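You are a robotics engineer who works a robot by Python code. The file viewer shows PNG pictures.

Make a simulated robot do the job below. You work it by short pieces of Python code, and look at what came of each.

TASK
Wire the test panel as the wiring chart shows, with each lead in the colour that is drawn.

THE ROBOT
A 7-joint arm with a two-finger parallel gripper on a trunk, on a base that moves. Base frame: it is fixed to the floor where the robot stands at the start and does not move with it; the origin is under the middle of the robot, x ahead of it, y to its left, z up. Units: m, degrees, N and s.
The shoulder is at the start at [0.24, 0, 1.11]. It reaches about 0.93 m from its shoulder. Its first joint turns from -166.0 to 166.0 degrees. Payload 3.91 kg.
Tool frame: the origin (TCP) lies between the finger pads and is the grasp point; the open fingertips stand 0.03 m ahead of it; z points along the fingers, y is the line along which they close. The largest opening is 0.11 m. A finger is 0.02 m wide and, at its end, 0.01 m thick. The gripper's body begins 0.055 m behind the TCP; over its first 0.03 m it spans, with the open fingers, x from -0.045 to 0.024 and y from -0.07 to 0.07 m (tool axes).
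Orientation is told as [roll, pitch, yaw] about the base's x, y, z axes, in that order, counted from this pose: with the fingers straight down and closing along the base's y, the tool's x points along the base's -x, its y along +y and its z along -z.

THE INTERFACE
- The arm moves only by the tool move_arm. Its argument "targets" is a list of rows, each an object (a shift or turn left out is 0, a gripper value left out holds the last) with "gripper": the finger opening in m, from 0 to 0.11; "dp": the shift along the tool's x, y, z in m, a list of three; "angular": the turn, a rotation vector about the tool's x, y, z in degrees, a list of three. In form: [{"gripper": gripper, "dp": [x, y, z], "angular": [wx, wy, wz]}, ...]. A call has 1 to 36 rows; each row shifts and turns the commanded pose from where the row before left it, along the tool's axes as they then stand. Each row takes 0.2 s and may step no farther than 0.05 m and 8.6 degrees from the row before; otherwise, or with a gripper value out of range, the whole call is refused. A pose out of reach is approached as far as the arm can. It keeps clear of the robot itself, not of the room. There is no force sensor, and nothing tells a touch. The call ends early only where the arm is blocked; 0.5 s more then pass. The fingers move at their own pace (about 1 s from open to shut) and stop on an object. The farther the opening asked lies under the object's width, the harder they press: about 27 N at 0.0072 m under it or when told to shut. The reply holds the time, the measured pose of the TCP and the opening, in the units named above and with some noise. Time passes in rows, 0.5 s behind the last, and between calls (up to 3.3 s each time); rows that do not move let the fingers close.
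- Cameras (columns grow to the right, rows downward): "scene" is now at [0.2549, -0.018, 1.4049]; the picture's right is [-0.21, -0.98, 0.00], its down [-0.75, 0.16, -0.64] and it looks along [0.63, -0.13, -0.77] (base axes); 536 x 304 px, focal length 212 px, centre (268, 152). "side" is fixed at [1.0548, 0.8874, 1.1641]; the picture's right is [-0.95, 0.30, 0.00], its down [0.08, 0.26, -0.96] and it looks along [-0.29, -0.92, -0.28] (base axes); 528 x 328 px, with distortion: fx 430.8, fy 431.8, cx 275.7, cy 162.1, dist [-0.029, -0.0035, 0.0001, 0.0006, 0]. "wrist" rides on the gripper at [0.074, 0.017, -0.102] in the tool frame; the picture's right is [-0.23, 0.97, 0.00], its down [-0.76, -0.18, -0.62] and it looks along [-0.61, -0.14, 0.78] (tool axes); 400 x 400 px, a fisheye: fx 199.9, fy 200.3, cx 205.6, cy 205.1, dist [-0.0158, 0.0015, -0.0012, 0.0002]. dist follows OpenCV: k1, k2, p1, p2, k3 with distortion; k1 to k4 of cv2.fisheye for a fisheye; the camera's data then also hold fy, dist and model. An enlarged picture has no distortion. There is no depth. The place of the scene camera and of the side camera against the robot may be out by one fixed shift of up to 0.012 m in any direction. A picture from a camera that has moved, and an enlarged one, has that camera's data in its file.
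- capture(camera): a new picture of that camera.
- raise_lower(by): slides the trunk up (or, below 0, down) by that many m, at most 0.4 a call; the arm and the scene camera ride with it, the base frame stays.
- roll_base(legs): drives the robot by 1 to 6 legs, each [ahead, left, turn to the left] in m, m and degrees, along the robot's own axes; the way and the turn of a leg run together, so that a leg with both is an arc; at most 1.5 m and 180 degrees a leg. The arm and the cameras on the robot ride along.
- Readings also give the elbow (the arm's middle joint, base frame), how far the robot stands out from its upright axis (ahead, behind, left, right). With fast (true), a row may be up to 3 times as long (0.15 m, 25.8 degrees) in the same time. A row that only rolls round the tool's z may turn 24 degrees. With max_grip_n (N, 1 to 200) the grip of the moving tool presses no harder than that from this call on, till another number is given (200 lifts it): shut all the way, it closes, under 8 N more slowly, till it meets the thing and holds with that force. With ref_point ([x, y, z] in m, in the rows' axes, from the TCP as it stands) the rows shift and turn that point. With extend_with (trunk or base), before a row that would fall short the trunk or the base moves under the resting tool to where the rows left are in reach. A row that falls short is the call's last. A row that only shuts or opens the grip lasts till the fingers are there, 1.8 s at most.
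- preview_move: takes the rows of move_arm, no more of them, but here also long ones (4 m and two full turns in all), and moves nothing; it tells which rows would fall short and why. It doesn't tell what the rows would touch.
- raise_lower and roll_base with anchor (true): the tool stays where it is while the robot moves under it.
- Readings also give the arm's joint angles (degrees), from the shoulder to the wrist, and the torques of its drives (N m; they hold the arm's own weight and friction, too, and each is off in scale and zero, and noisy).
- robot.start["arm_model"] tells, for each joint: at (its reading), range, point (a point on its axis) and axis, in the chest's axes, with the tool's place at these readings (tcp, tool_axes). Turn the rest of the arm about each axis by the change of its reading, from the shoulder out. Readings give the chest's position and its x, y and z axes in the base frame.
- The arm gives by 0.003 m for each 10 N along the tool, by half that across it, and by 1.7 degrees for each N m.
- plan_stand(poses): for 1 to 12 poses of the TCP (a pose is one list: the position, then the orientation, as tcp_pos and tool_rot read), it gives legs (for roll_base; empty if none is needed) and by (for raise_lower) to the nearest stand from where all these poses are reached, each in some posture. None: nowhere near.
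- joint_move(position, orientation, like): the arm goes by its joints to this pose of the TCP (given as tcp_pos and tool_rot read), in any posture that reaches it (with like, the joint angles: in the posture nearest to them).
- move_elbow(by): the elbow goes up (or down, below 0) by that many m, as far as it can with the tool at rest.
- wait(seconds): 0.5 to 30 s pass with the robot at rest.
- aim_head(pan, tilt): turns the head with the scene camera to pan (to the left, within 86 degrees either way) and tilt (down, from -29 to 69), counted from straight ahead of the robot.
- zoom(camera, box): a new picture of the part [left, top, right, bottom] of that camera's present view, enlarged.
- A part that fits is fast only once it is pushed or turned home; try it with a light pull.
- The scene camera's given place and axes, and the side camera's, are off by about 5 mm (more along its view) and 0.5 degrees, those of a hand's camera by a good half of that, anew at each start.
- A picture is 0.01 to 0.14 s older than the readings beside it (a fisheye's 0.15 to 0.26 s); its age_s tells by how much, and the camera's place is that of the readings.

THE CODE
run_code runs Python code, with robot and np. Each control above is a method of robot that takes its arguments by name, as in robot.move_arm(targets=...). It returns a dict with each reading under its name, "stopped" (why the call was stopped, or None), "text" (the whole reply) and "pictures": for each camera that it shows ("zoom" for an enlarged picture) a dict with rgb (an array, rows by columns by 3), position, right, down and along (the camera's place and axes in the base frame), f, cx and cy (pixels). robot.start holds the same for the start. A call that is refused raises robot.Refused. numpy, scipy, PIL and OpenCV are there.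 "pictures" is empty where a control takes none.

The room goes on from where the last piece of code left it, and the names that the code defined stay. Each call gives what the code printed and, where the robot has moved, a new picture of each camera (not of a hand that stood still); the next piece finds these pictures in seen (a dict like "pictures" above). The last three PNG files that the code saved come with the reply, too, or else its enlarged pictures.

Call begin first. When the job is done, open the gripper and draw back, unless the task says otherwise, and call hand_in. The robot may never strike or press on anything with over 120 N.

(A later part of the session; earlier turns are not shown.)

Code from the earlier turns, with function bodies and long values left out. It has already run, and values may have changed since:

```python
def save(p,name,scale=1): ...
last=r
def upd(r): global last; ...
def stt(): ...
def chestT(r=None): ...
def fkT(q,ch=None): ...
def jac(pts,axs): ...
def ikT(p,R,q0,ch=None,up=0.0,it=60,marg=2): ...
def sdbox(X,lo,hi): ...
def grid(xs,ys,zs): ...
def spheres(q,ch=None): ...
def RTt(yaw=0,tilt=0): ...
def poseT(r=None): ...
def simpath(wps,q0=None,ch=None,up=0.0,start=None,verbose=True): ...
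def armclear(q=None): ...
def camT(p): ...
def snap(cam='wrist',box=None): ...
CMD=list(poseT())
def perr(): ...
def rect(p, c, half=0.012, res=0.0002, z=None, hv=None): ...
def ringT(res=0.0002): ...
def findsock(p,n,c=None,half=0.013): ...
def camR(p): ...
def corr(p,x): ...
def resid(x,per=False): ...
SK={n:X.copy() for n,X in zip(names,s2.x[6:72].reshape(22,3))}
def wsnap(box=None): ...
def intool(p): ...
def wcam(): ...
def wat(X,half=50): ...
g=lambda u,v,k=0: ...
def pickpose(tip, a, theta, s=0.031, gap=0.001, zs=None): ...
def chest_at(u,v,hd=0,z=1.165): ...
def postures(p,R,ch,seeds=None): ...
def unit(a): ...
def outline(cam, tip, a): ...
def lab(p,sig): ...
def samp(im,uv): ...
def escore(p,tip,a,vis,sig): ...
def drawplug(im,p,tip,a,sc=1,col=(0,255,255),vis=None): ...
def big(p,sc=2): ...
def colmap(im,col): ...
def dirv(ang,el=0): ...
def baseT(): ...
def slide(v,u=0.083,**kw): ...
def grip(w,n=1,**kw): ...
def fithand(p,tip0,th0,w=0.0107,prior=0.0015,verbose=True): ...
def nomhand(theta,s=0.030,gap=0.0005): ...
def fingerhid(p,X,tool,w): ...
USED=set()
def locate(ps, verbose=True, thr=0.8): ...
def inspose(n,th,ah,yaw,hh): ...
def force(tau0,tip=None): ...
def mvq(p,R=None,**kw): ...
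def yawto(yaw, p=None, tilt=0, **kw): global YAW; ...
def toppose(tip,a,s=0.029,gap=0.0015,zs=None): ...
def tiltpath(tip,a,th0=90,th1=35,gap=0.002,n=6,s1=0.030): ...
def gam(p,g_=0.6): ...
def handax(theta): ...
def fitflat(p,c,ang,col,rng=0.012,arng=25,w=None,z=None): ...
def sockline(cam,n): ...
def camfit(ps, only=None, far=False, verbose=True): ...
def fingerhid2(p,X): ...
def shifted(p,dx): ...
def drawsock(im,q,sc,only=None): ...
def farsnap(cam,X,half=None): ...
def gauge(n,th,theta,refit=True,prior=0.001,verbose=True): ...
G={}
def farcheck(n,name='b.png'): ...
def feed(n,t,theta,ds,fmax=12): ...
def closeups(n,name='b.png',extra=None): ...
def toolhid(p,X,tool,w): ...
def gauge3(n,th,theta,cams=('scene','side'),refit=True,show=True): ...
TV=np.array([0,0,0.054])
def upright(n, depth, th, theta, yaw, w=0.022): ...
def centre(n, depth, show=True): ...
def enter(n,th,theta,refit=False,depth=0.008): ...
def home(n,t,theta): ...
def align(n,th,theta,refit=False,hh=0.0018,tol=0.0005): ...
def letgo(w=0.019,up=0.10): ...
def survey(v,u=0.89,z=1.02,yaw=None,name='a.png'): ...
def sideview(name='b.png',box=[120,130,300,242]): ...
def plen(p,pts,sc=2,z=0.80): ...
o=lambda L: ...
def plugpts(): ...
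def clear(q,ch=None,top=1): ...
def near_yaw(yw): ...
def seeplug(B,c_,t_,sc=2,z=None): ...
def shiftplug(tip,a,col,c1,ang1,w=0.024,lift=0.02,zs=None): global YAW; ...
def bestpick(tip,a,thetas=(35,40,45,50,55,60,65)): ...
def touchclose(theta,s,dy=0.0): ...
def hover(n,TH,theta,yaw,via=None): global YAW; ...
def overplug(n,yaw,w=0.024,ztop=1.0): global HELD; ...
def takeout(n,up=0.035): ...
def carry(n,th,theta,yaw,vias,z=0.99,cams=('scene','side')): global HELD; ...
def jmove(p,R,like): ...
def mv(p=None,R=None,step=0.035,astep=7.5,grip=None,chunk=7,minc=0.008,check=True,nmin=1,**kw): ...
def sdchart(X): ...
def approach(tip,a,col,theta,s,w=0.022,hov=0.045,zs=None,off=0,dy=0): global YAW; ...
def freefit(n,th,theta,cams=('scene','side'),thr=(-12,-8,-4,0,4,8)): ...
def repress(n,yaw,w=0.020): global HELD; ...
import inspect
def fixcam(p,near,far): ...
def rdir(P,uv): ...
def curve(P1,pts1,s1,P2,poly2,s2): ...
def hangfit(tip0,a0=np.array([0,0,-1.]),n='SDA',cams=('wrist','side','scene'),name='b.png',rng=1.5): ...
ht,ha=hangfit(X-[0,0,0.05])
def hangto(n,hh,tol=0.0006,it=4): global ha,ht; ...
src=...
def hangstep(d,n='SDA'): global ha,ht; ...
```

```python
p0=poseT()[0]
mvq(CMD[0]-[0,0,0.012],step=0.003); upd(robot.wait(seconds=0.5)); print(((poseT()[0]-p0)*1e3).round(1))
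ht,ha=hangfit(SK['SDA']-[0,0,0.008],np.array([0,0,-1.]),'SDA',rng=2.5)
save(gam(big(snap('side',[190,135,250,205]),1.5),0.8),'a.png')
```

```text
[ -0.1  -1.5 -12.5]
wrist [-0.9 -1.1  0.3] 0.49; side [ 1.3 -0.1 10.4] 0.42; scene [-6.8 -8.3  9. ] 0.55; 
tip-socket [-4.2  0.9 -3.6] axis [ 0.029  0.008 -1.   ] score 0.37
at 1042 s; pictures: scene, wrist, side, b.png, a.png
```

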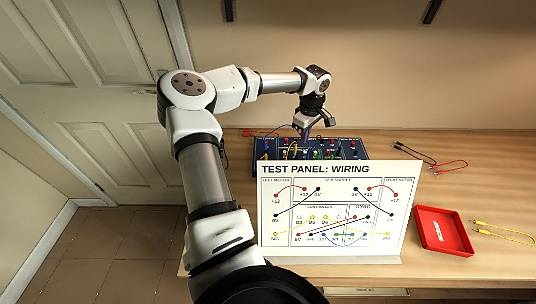

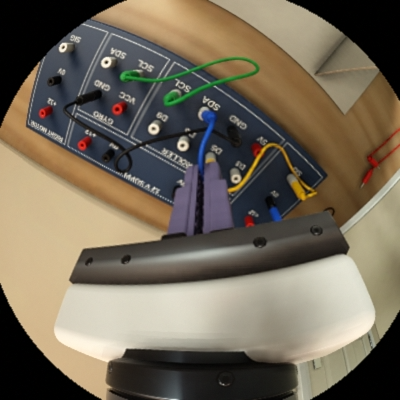

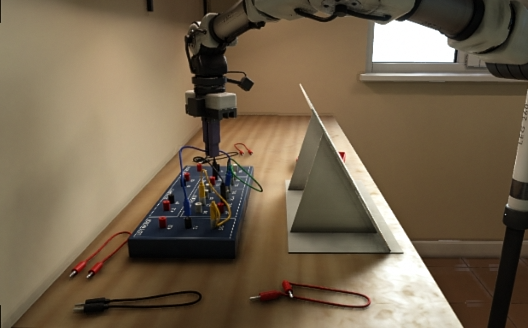

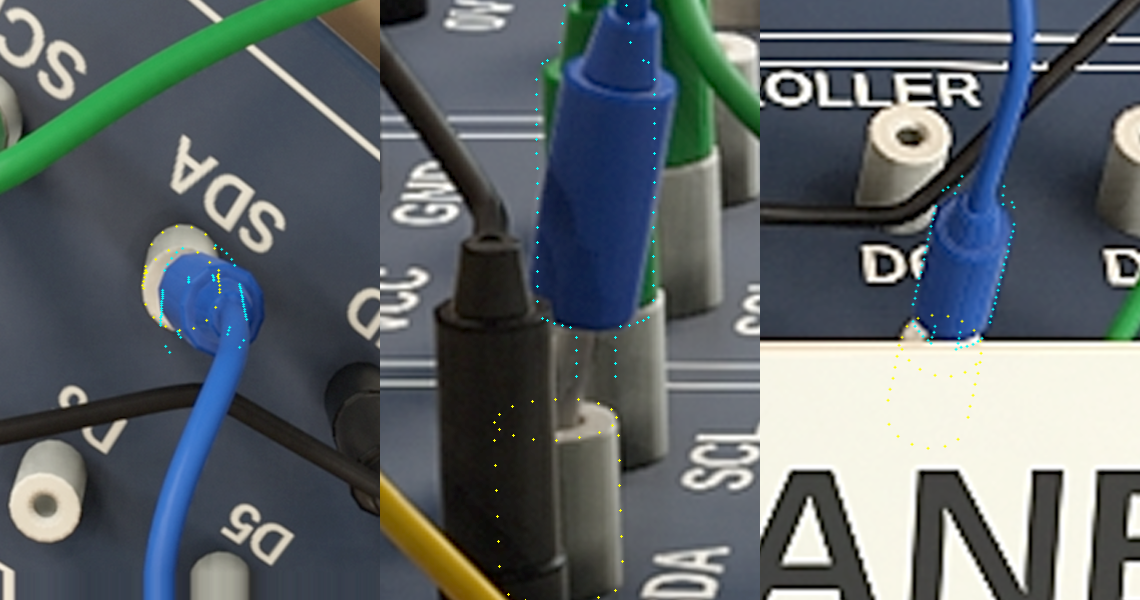

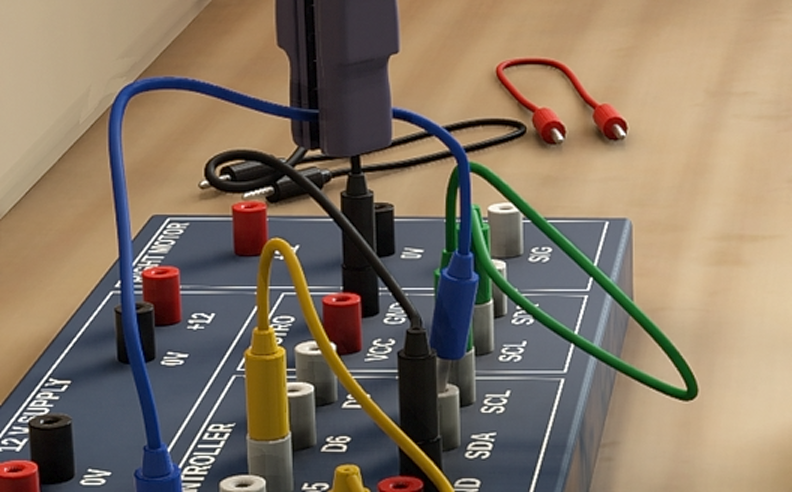

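```python
ims=[]
p=CMD[0].copy()
for d in ([0.006,0,0.001],[0.012,0,0.0],[0.016,0,-0.003]):
    mvq(p+d,step=0.002); upd(robot.wait(seconds=0.5)); S_=snap('side',[190,135,250,205]); ims.append(gam(S_,0.8)[:,170:400])
save(np.hstack(ims),'a.png',1.8); save(gam(big(wsnap([160,90,260,190]),1.5),0.75),'c.png')
```

```text
at 1047 s; pictures: scene, wrist, side, a.png, c.png
```

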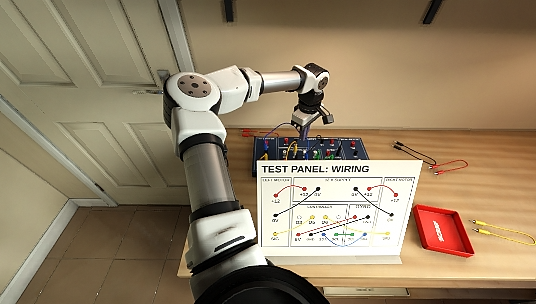

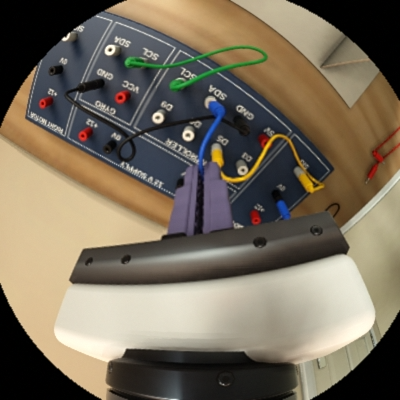

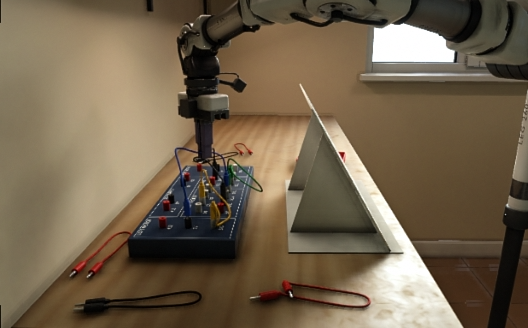

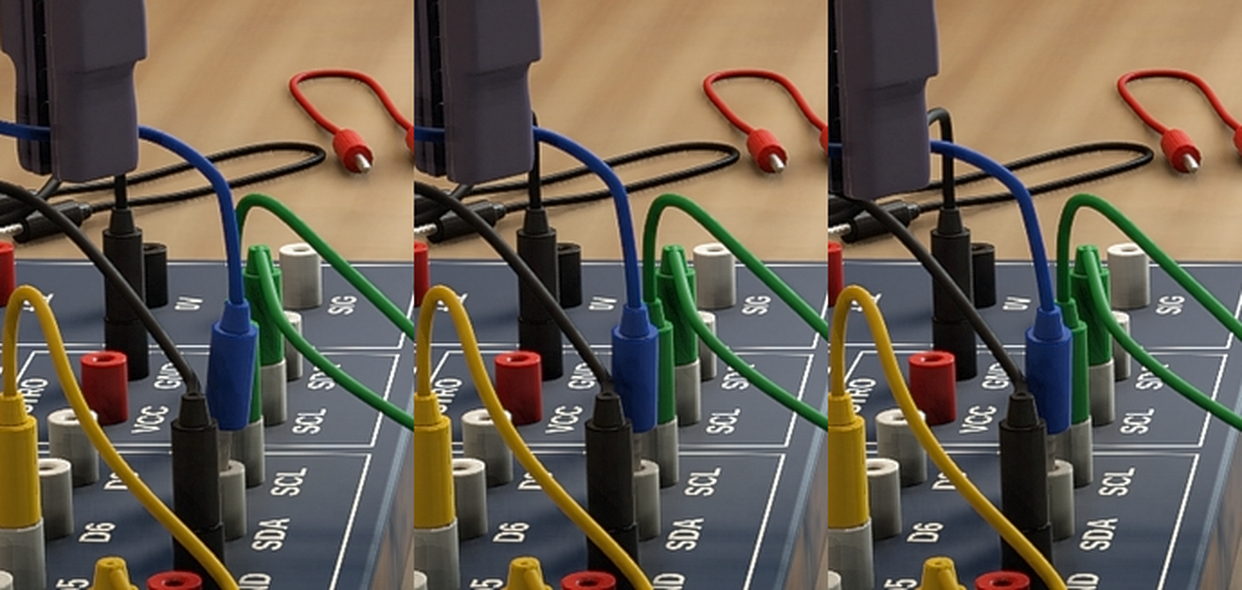

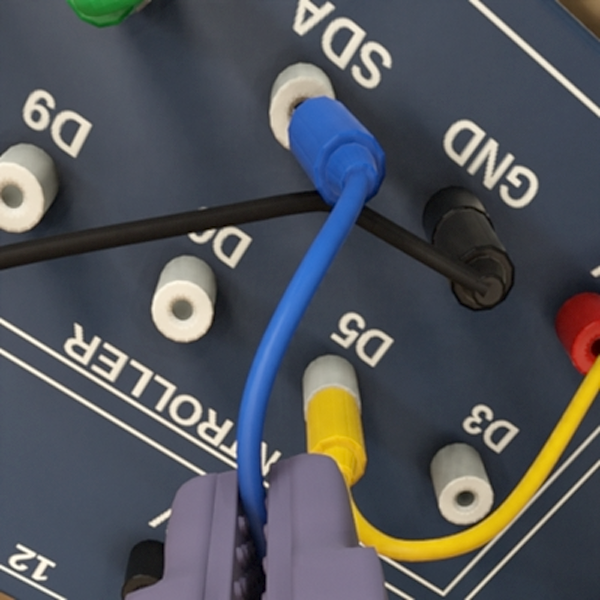

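```python
ims=[];ws=[]
p=CMD[0].copy()
for d in ([-0.002,-0.007,0.001],[-0.004,-0.013,0.0],[-0.005,-0.018,-0.002]):
    mvq(p+d,step=0.002); upd(robot.wait(seconds=0.5)); S_=snap('side',[190,135,250,205]); ims.append(gam(S_,0.8)[:,170:400]); ws.append(gam(wat(SK['SDA']+[0,0,0.02],30),0.75))
save(np.hstack(ims),'a.png',1.8); save(np.hstack(ws),'c.png')
```

```text
at 1052 s; pictures: scene, wrist, side, a.png, c.png
```

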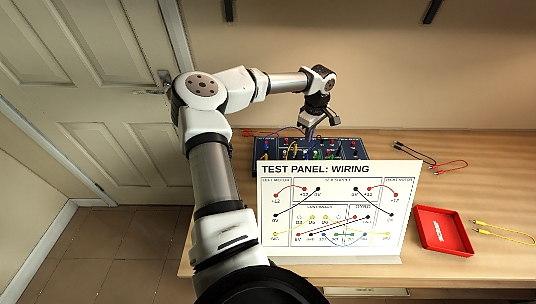

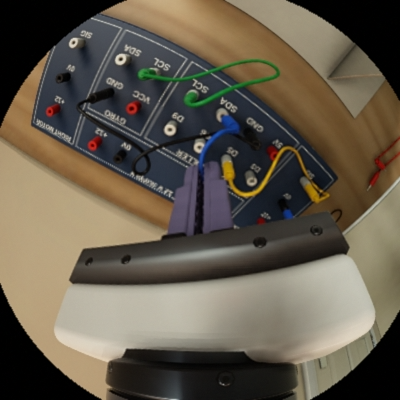

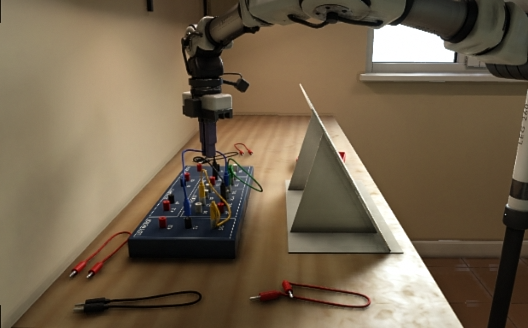

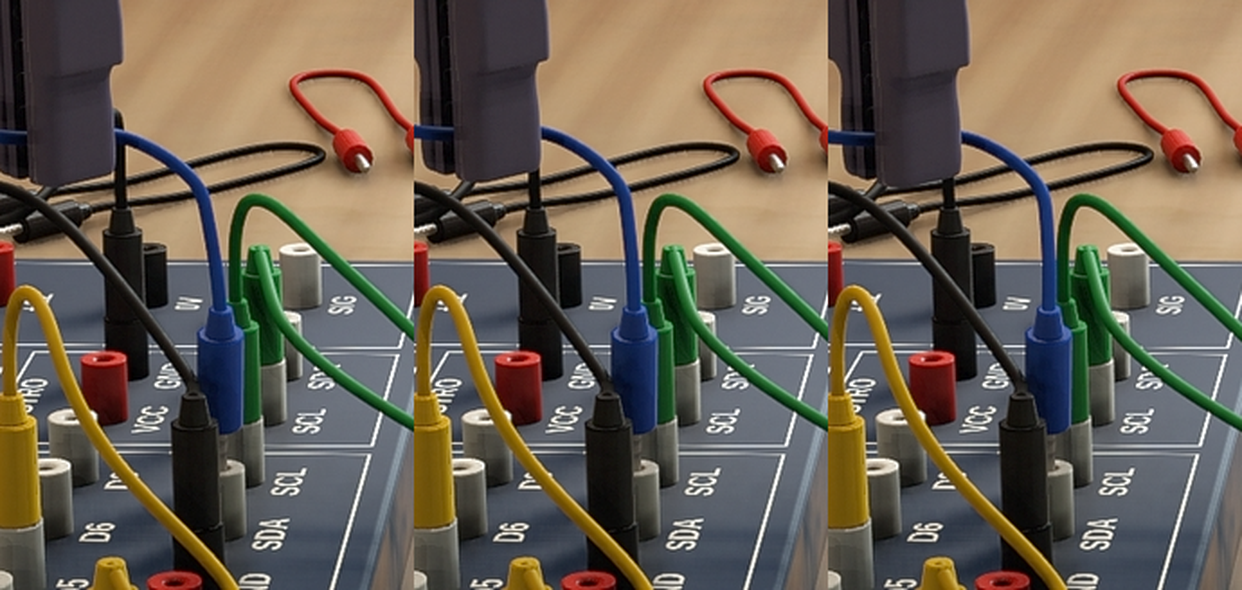

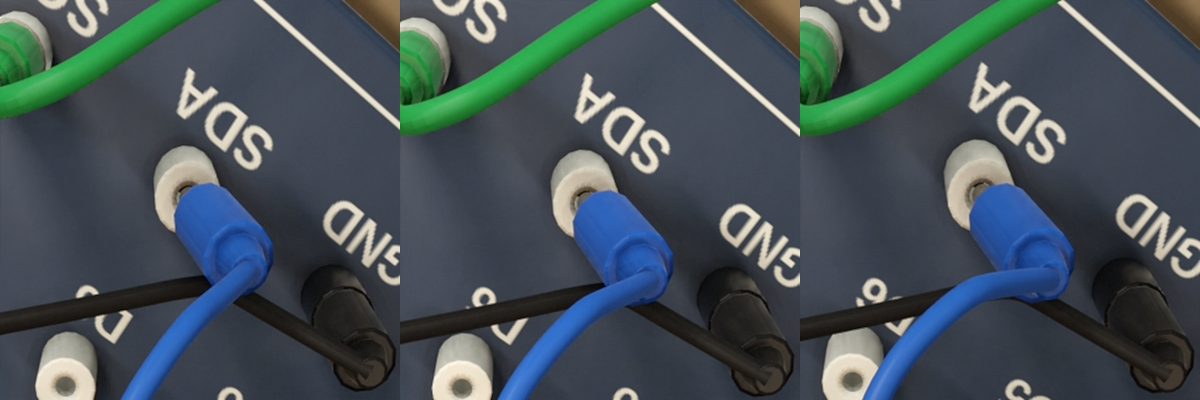

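```python
mvq(CMD[0]+[0.004,0.004,-0.008],step=0.003); upd(robot.wait(seconds=0.5))
print(grip(0.007)); print(grip(0.014,max_grip_n=200)); mv(CMD[0]+[0,0,0.04],step=0.012); upd(robot.wait(seconds=0.5))
save(gam(big(snap('side',[165,140,255,215]),1.5),0.8),'a.png'); save(gam(big(wsnap([150,80,280,210]),1.5),0.75),'c.png')
```

```text
0.0079
0.014
at 1057 s; pictures: scene, wrist, side, a.png, c.png
```

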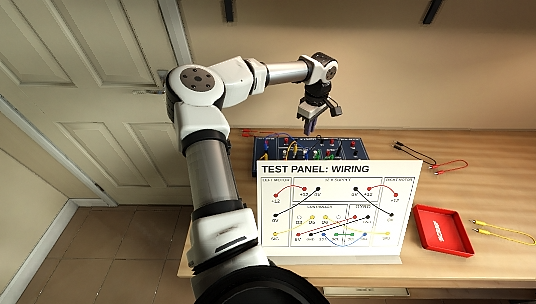

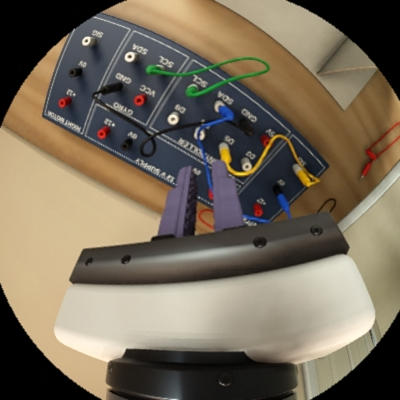

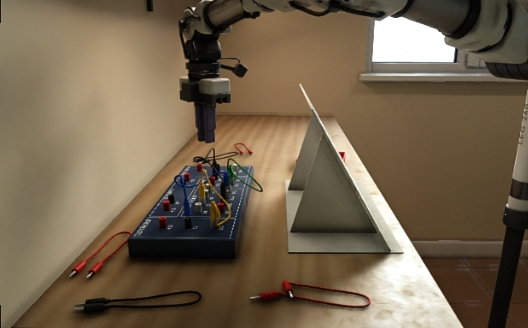

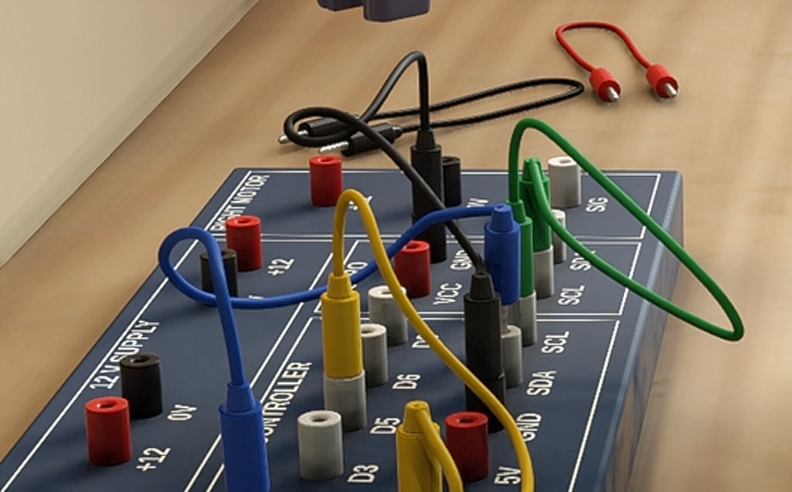

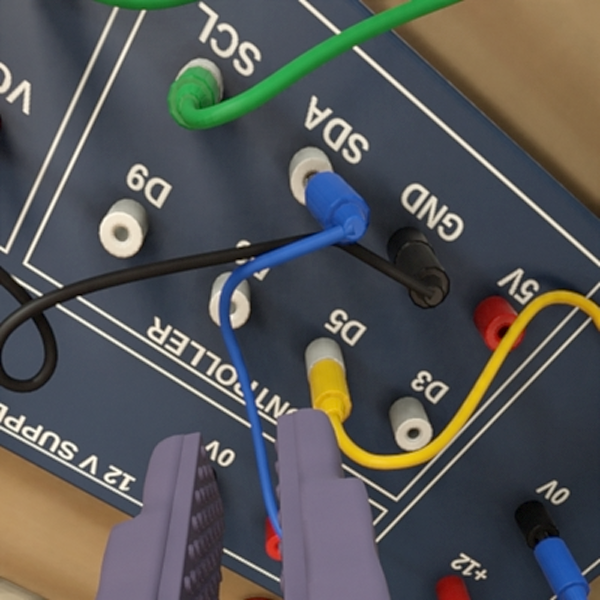

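```python
mv([0.87,0.29,1.03]); yawto(-180,[0.843,0.290,1.0],grip=0.03); mv([0.843,0.290,0.95],step=0.015)
e,_,_,im=gauge('SDA',TV,0,refit=False); print(TV)
want=np.array([-0.002,0.002,0.886-0.855-(TV[2]-0.03)])
mv(CMD[0]-e+want,step=0.012,minc=0.002); e,_,_,im=gauge('SDA',TV,0,refit=False); print('want',want*1e3)
save(np.hstack([im,gam(big(G['W'],1.5),0.75)]),'a.png'); save(gam(big(snap('side',[190,150,250,205]),1.5),0.8),'b.png')
```

```text
tip-socket mm [-3.   4.5 39.7] axis [ 0.001 -0.001 -1.   ] camfix [ 0.3  0.3 -0.7] 0.43
[0.    0.    0.054]
tip-socket mm [-1.9 -0.2  7.7] axis [ 0.001 -0.002 -1.   ] camfix [-0.9 -1.7 -1.3] 0.41
want [-2.  2.  7.]
at 1066 s; pictures: scene, wrist, side, a.png, b.png
```

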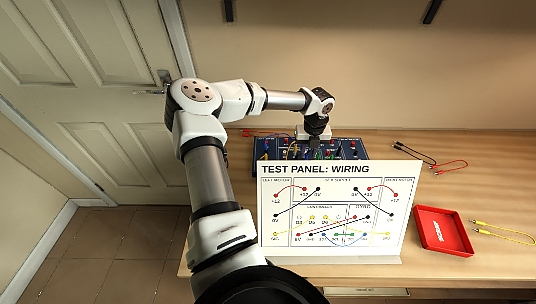

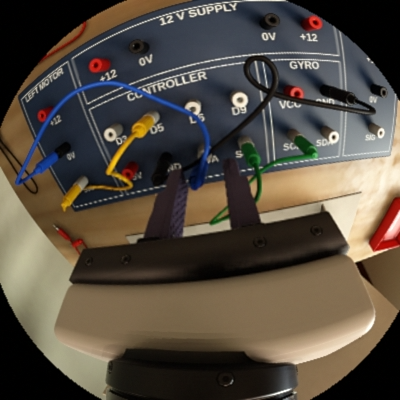

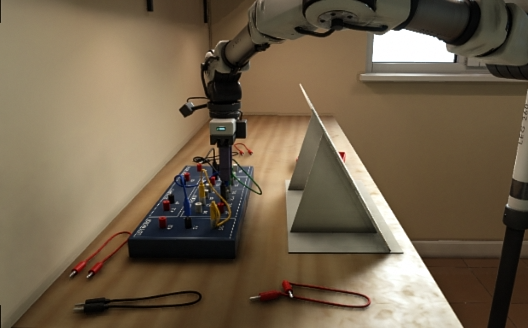

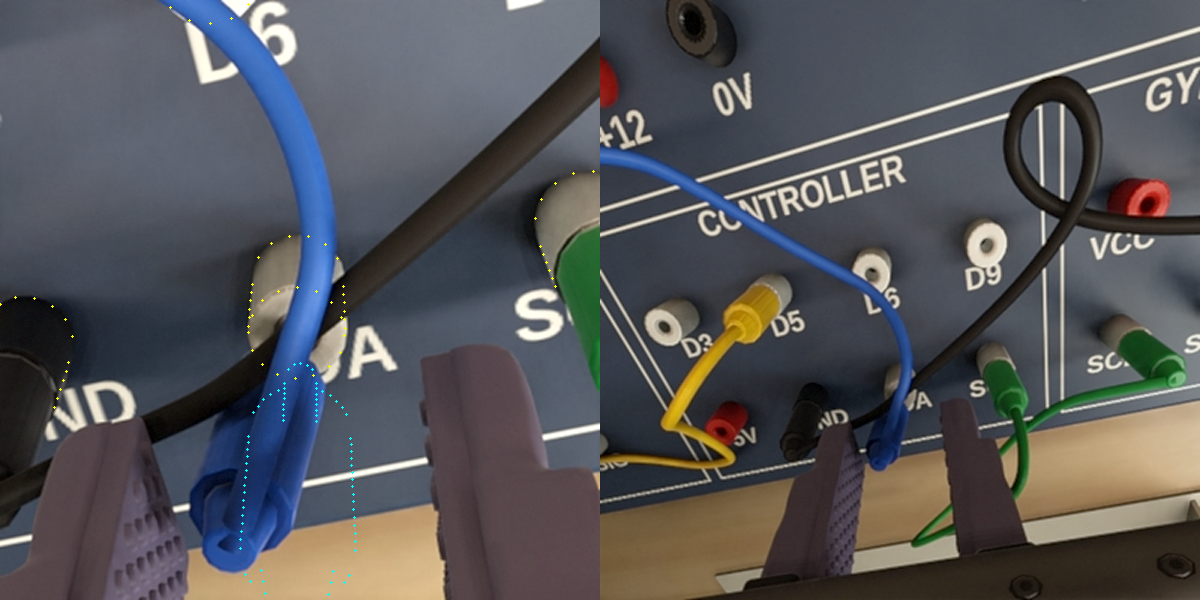

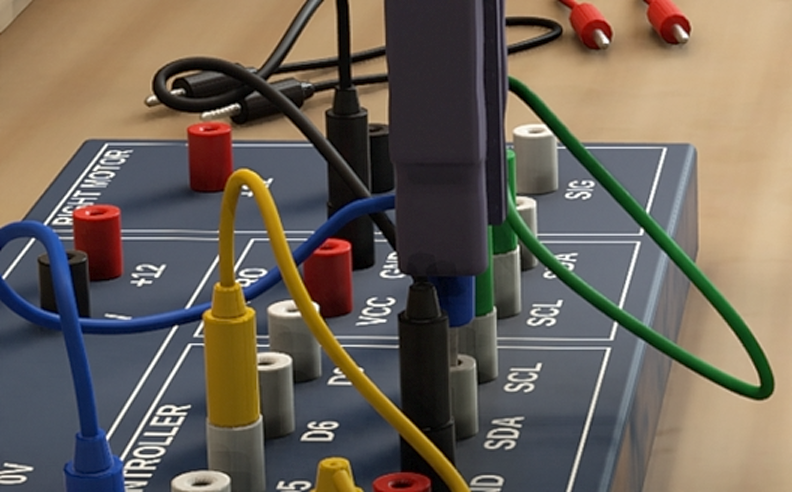

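```python
mvq(CMD[0]-[0,0,0.0035]); print(grip(0.022),grip(0.016),grip(0.0),grip(0.0))
e,_,_,im=gauge('SDA',np.array([0.002,0,0.0615]),0,refit=False)
save(np.hstack([im,gam(big(G['W'],1.5),0.75)]),'a.png'); save(gam(big(snap('side',[190,150,250,205]),1.5),0.8),'b.png')
```

```text
0.0223 0.0161 0.0106 0.0106
tip-socket mm [ 1.   0.3 -2.8] axis [-0.001  0.002 -1.   ] camfix [-0.1 -2.1 -1.1] 0.44
at 1070 s; pictures: scene, wrist, side, a.png, b.png
```

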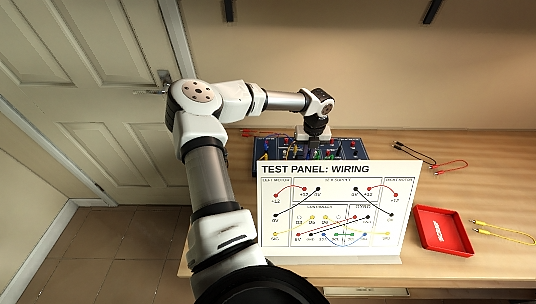

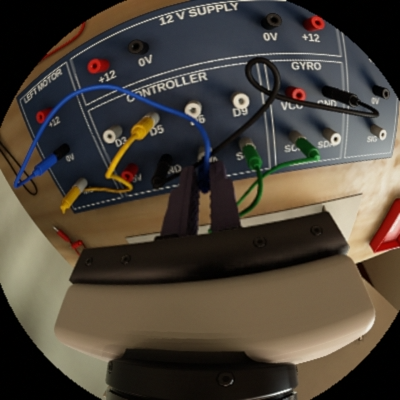

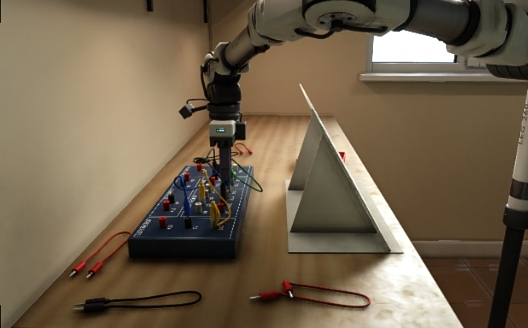

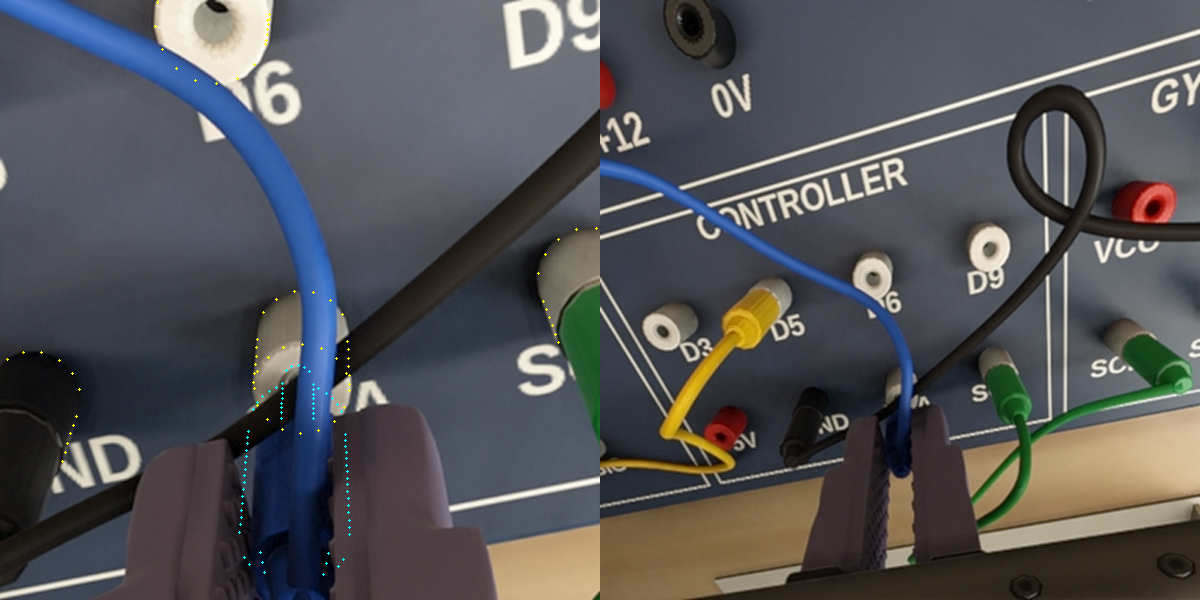

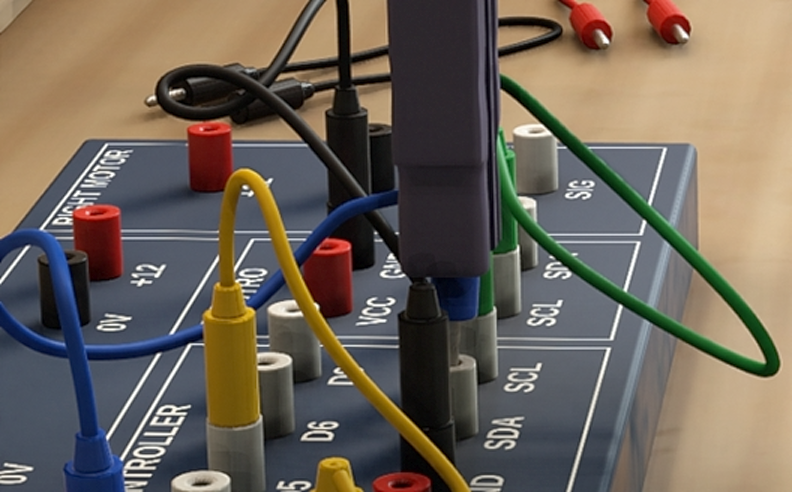

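```python
th=np.array([0.001,0,0.0625]); e,t,a,im=gauge('SDA',th,0,refit=False)
G['p0']=CMD[0]-[0,0,e[2]]; G['tau0']=np.array(last['joint torques']); G['ims']=[im]
e=home('SDA',th,0); USED.add('SDA')
save(gam(big(snap('side',[190,150,250,205]),1.5),0.8),'b.png')
```

```text
tip-socket mm [-0.1  0.3 -4. ] axis [-0.001  0.002 -1.   ] camfix [-0.1 -2.  -1.4] 0.43
home  6:1 8:3 10:3 12:3 14:7 16:8 18:10 20:13 22:11 24:11 26:14
tip-socket mm [  1.2  -0.  -16.8] axis [ 0.009 -0.005 -1.   ] camfix [-0.1 -0.7 -2.1] 0.43
tip-socket mm [  1.1   0.1 -16.9] axis [ 0.002 -0.01  -1.   ] camfix [ 0.5 -0.1 -1.2] 0.43
light pull -5.2 N, moved -0.1 mm
tip-socket mm [  1.2   0.1 -17.1] axis [-0.001 -0.004 -1.   ] camfix [-0.4 -1.2 -1.5] 0.43
at 1082 s; pictures: scene, wrist, side, a.png, b.png
```

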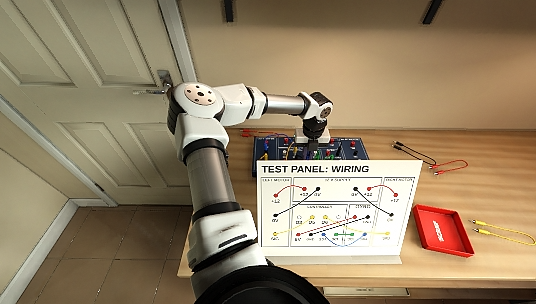

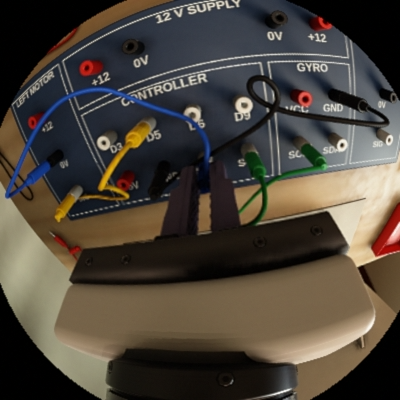

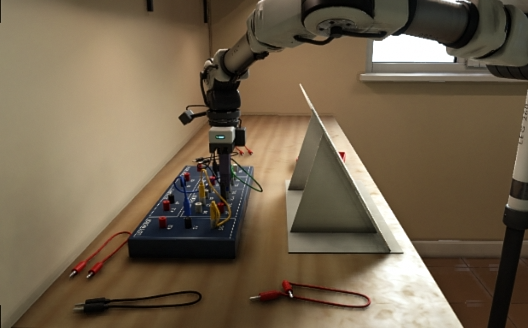

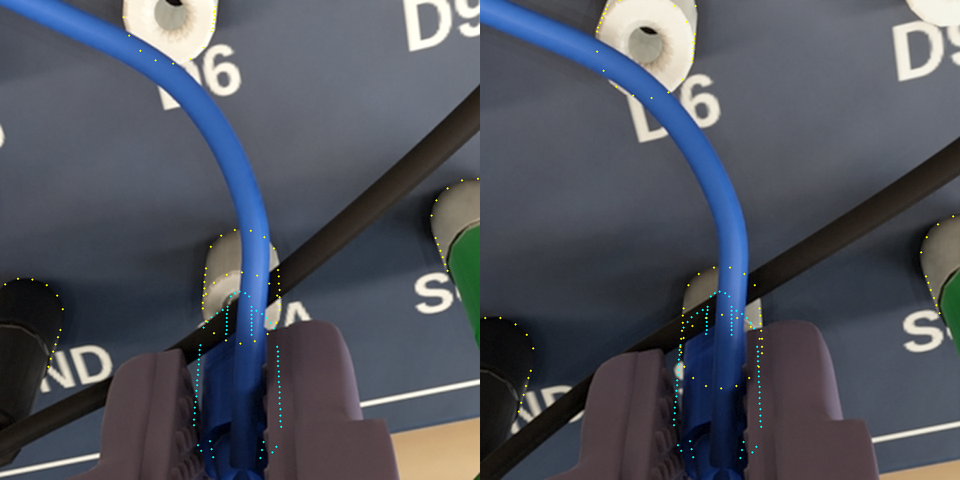

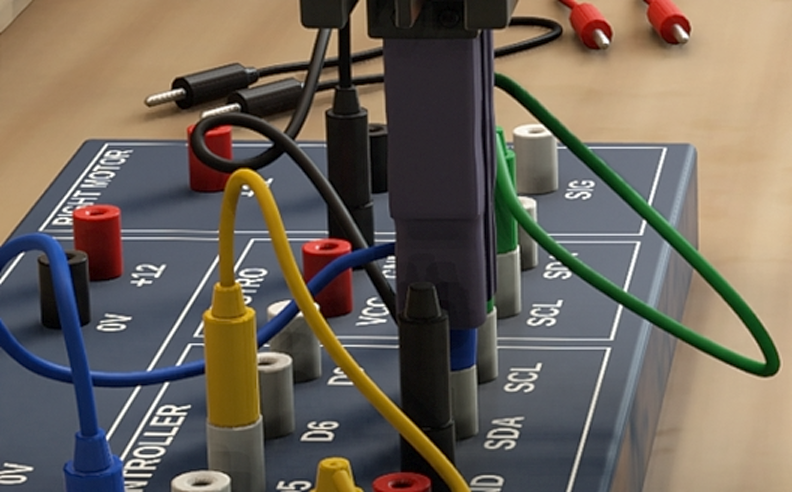

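```python
letgo(0.025,0.11); upd(robot.wait(seconds=0.5))
save(gam(big(snap('side',[165,150,255,225]),1.5),0.8),'a.png')
yawto(-110,[0.88,0.38,1.03]); upd(robot.wait(seconds=0.5))
B=wat(np.array([0.90,0.37,0.88]),70); save(gam(big(B,2),0.75),'b.png')
```

```text
0.0246
at 1093 s; pictures: scene, wrist, side, a.png, b.png
```

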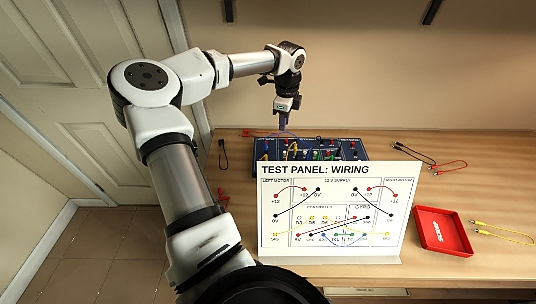

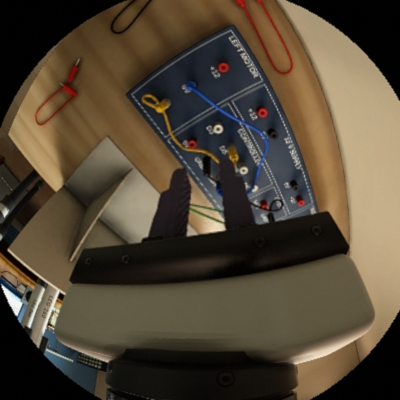

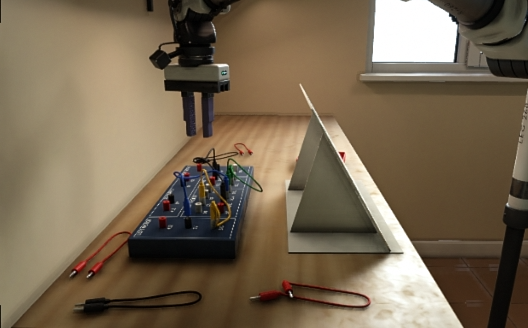

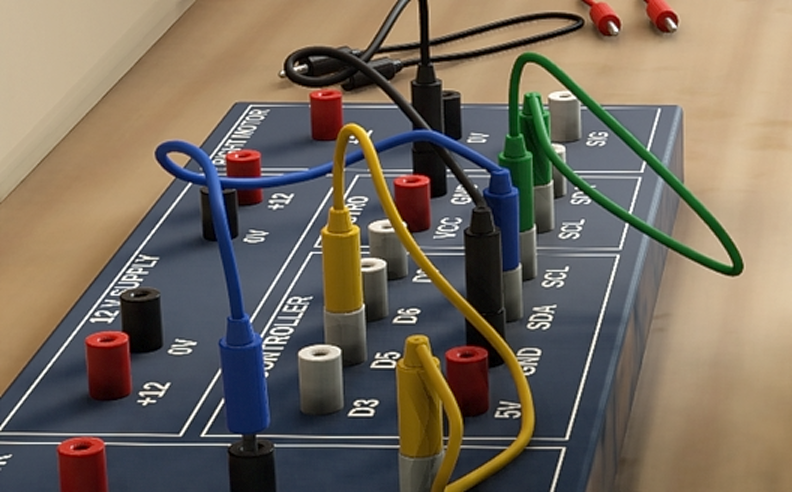

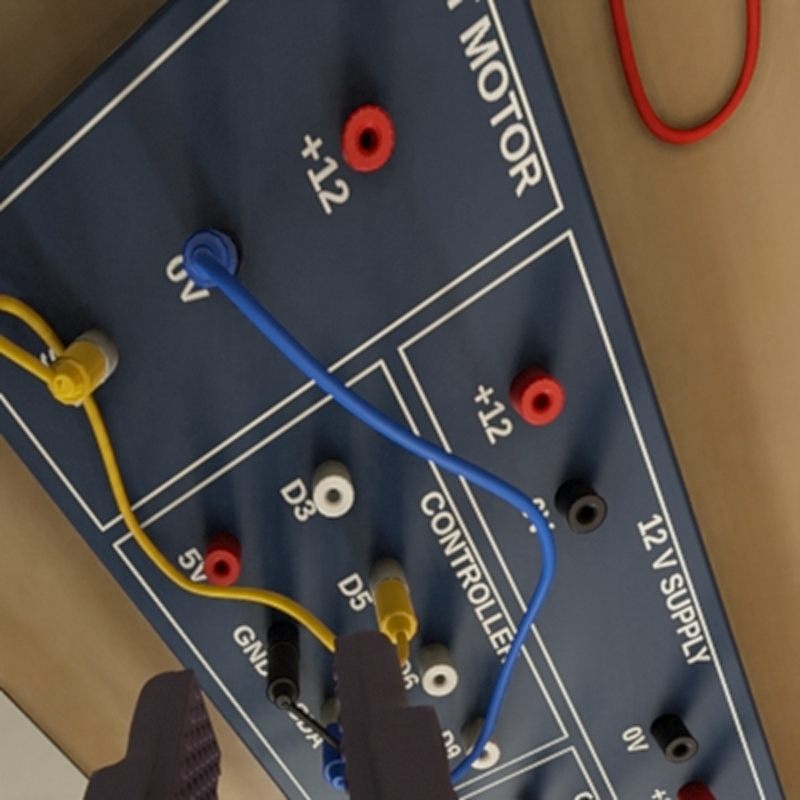

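```python
overplug('L0V',-75); stt(); print(clear(last['joint angles'],top=2))
th,THE=takeout('L0V'); HELD=None
```

```text
tip-socket mm [-1.1  1.2 19.8] axis [ 0.002 -0.004 -1.   ] camfix [ 0.   1.3 -0.4] 0.42
tip-socket mm [ 1.2  1.1 -5.9] axis [ 0.003 -0.004 -1.   ] camfix [ 0.3  0.2 -1.5] 0.42
tip-socket mm [-0.4 -0.5 -8.2] axis [-0.    -0.004 -1.   ] camfix [ 0.9  0.2 -1.4] 0.42
tip-socket mm [-0.3 -0.4 -7.1] axis [ 0.003 -0.004 -1.   ] camfix [-0.1  0.2 -1.6] 0.42
t 1100.7 T tcp [0.8965 0.4412 0.9031] z [ 0.003 -0.003 -1.   ] x [-0.257  0.966 -0.003] w 0.0246 q [-38.2, 103.5, 114.9, 85.1, 73.0, 67.0, -145.5] elb [0.621 0.637 1.238] wr [0.896 0.442 1.108]
[(0.03, 'plugs', 'body'), (0.068, 'plugs', 'neck')]
0.0104 0.0104
tip-socket mm [ 0.3  0.8 -6.9] axis [-0.    -0.004 -1.   ] camfix [ 0.4  0.2 -1.2] 0.40
pull  [ 1.  0. -3.] [0. 3. 0.] [ 1. -0.  1.] [ 2. -0.  0.] [ 1. -0. -0.]
fithand 0.289 [ 1.76  0.64 -1.29 -0.14 -0.  ] tip [-0.0013 -0.0001  0.0565] theta -2.6
from socket [-0.0006  0.      0.0548] -> tip [-0.0009  0.      0.0557] theta -2.6
at 1107 s; pictures: scene, wrist, side, a.png, c.png
```

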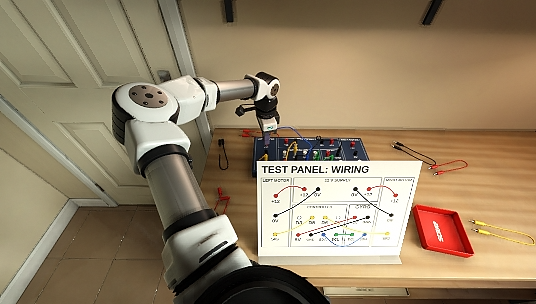

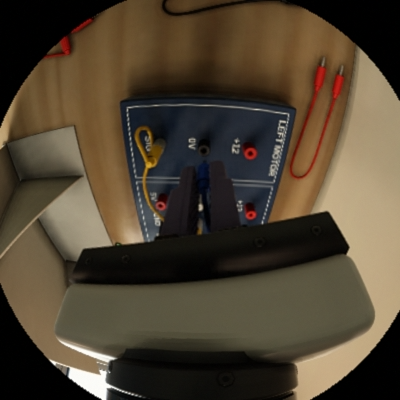

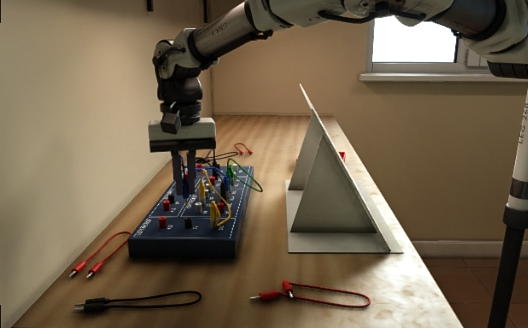

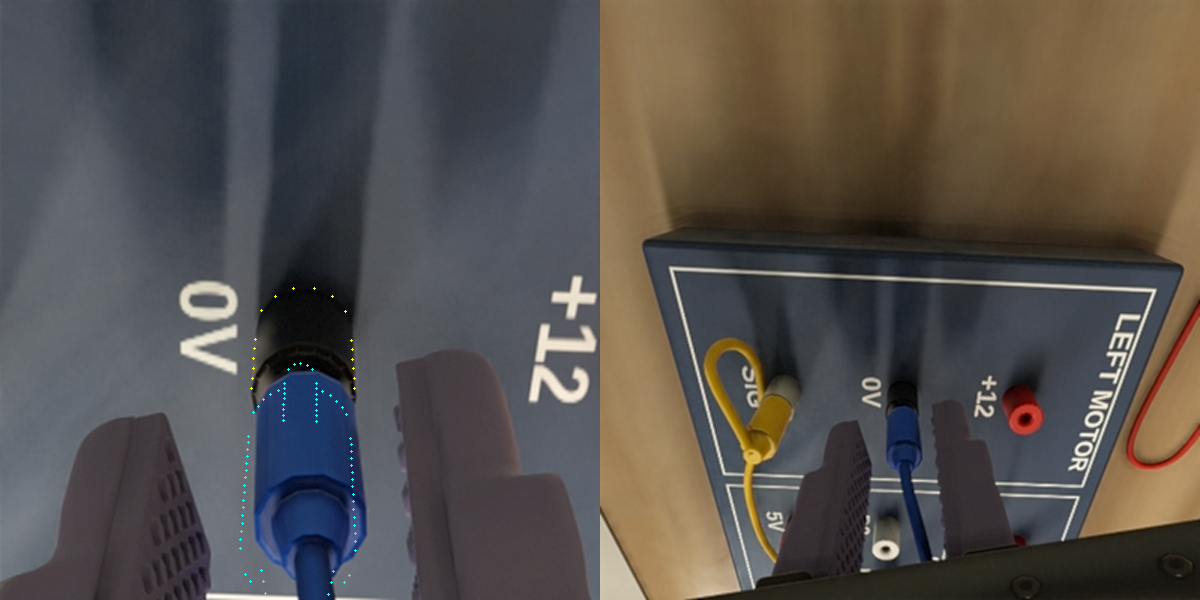

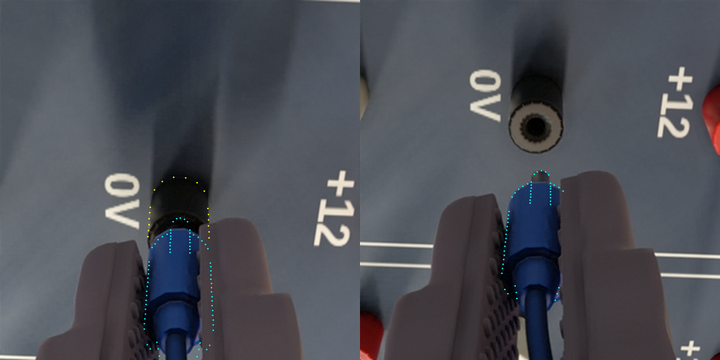

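```python
ims=[]
mv([0.90,0.42,0.985],step=0.025)
for yw,p_ in ((-110,[0.915,0.36,1.02]),(-160,[0.915,0.28,1.03]),(-205,[0.885,0.21,1.03]),(-240,[0.845,0.17,1.02])):
    yawto(yw,p_,step=0.02); upd(robot.wait(seconds=0.5)); ims.append(gam(snap('side',[170,110,280,220]),0.8)[:,100:430])
save(np.hstack(ims),'a.png',1.1); save(gam(snap('scene',[270,105,370,175]),0.8),'b.png',1.3); stt()
```

```text
t 1116.2 T tcp [0.8439 0.1726 1.0216] z [ 0.005 -0.001 -1.   ] x [ 0.498 -0.867  0.003] w 0.0104 q [-13.7, 102.2, 95.5, 81.7, 77.3, 86.4, -7.1] elb [0.673 0.49  1.241] wr [0.844 0.172 1.226]
at 1116 s; pictures: scene, wrist, side, a.png, b.png
```

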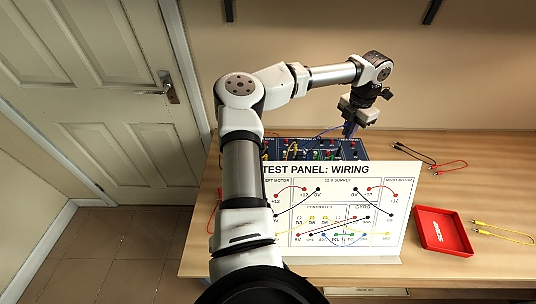

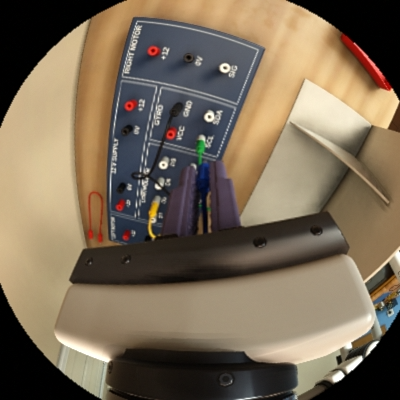

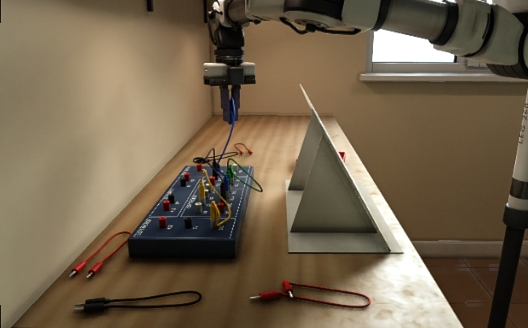

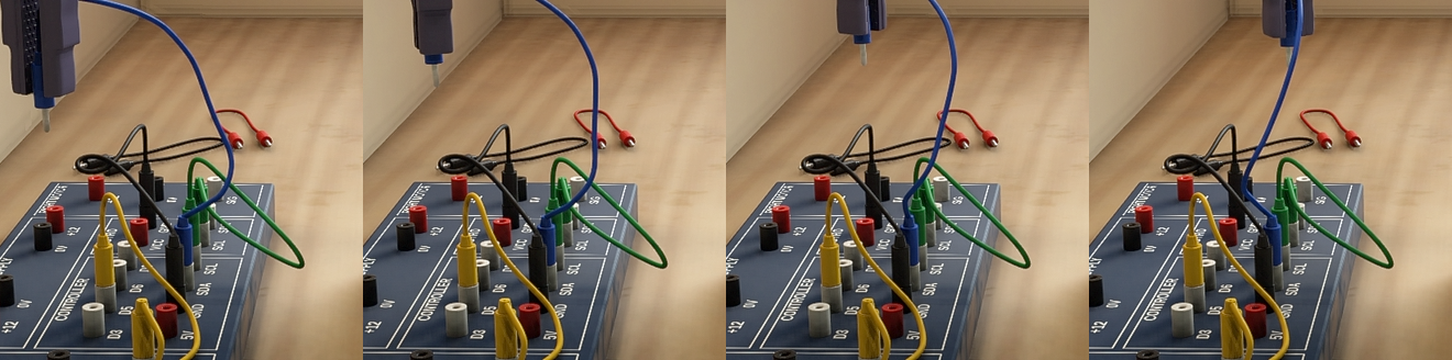

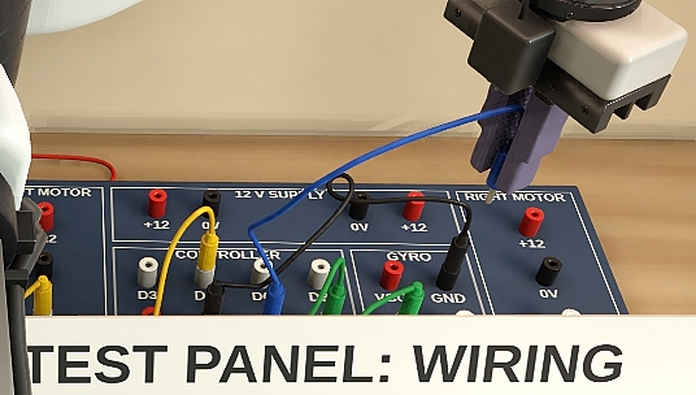

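```python
ims=[]
for yw,p_ in ((-205,[0.835,0.18,1.01]),(-200,[0.835,0.17,0.98]),(-205,[0.843,0.157,0.95])):
    yawto(yw,p_,step=0.015); upd(robot.wait(seconds=0.5)); ims.append(gam(snap('side',[170,110,280,220]),0.8)[:,100:430])
save(np.hstack(ims),'a.png',1.3); save(gam(snap('scene',[270,105,370,175]),0.8),'b.png',1.3); stt()
```

```text
t 1121.0 T tcp [0.8429 0.1591 0.95  ] z [ 0.001  0.002 -1.   ] x [ 0.906 -0.424  0.   ] w 0.0104 q [-11.2, 98.7, 102.1, 81.1, 79.5, 79.6, -43.2] elb [0.678 0.474 1.215] wr [0.843 0.16  1.156]
at 1121 s; pictures: scene, wrist, side, a.png, b.png
```

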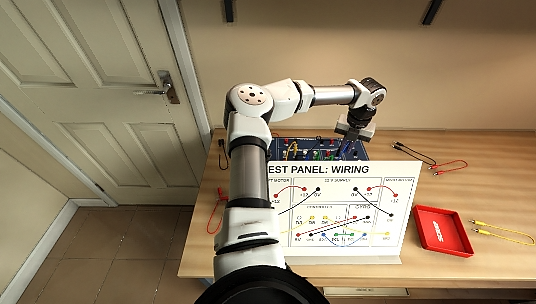

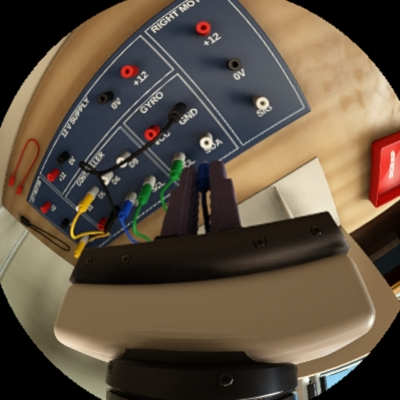

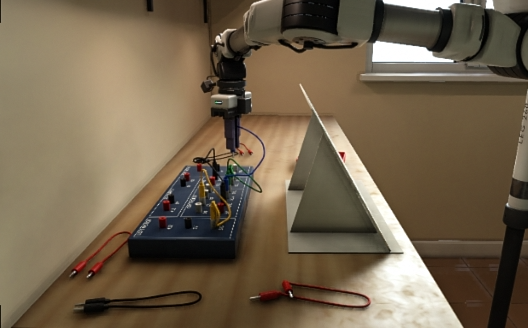

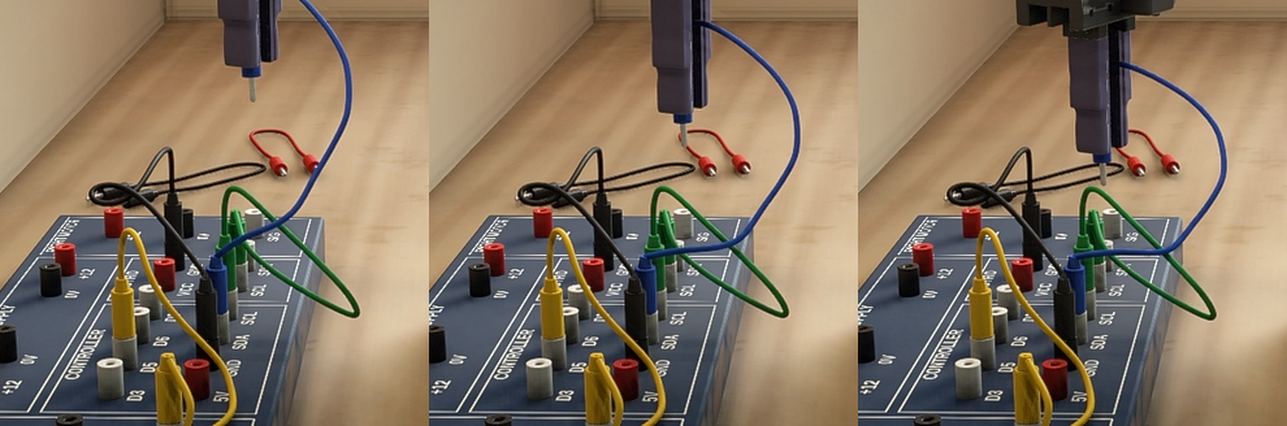

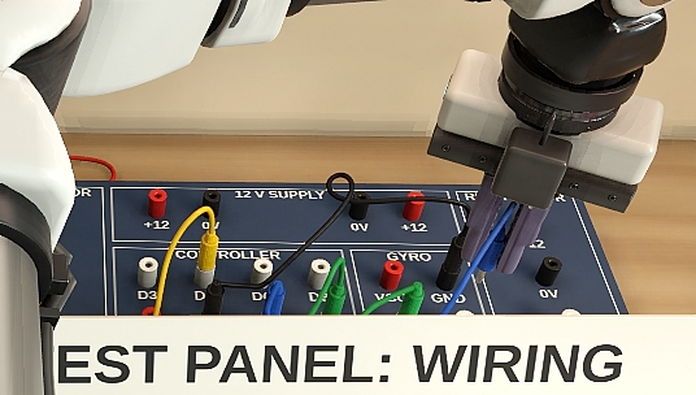

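```python
th=np.array([-0.0007,0,0.0553]); THE=-1.5
carry('GSDA',th,THE,-205,[],z=0.95,cams=('side',))
```

```text
t 1123.6 T tcp [0.8427 0.1579 0.9222] z [ 0.025 -0.013 -1.   ] x [ 0.906 -0.422  0.028] w 0.0104 q [-6.3, 109.3, 120.5, 82.4, 65.3, 63.2, -40.4] elb [0.669 0.449 1.269] wr [0.836 0.162 1.128]
[(0.049, 'plugs', 'body'), (0.082, 'plugs', 'neck')]
tip-socket mm [-1.4  1.  11.6] axis [-0.001 -0.002 -1.   ] camfix [-0.8 -1.  -0.8] 0.46
  3-view [-1.3  1.1 11.4] axis [-0.004 -0.001 -1.   ] bias [ 0.1  0.1 -0.2 -0.1] [('side', 48)]
3-view tip in hand [-0.0006 -0.0001  0.0555] theta -1.7
at 1124 s; pictures: scene, wrist, side, b.png
```

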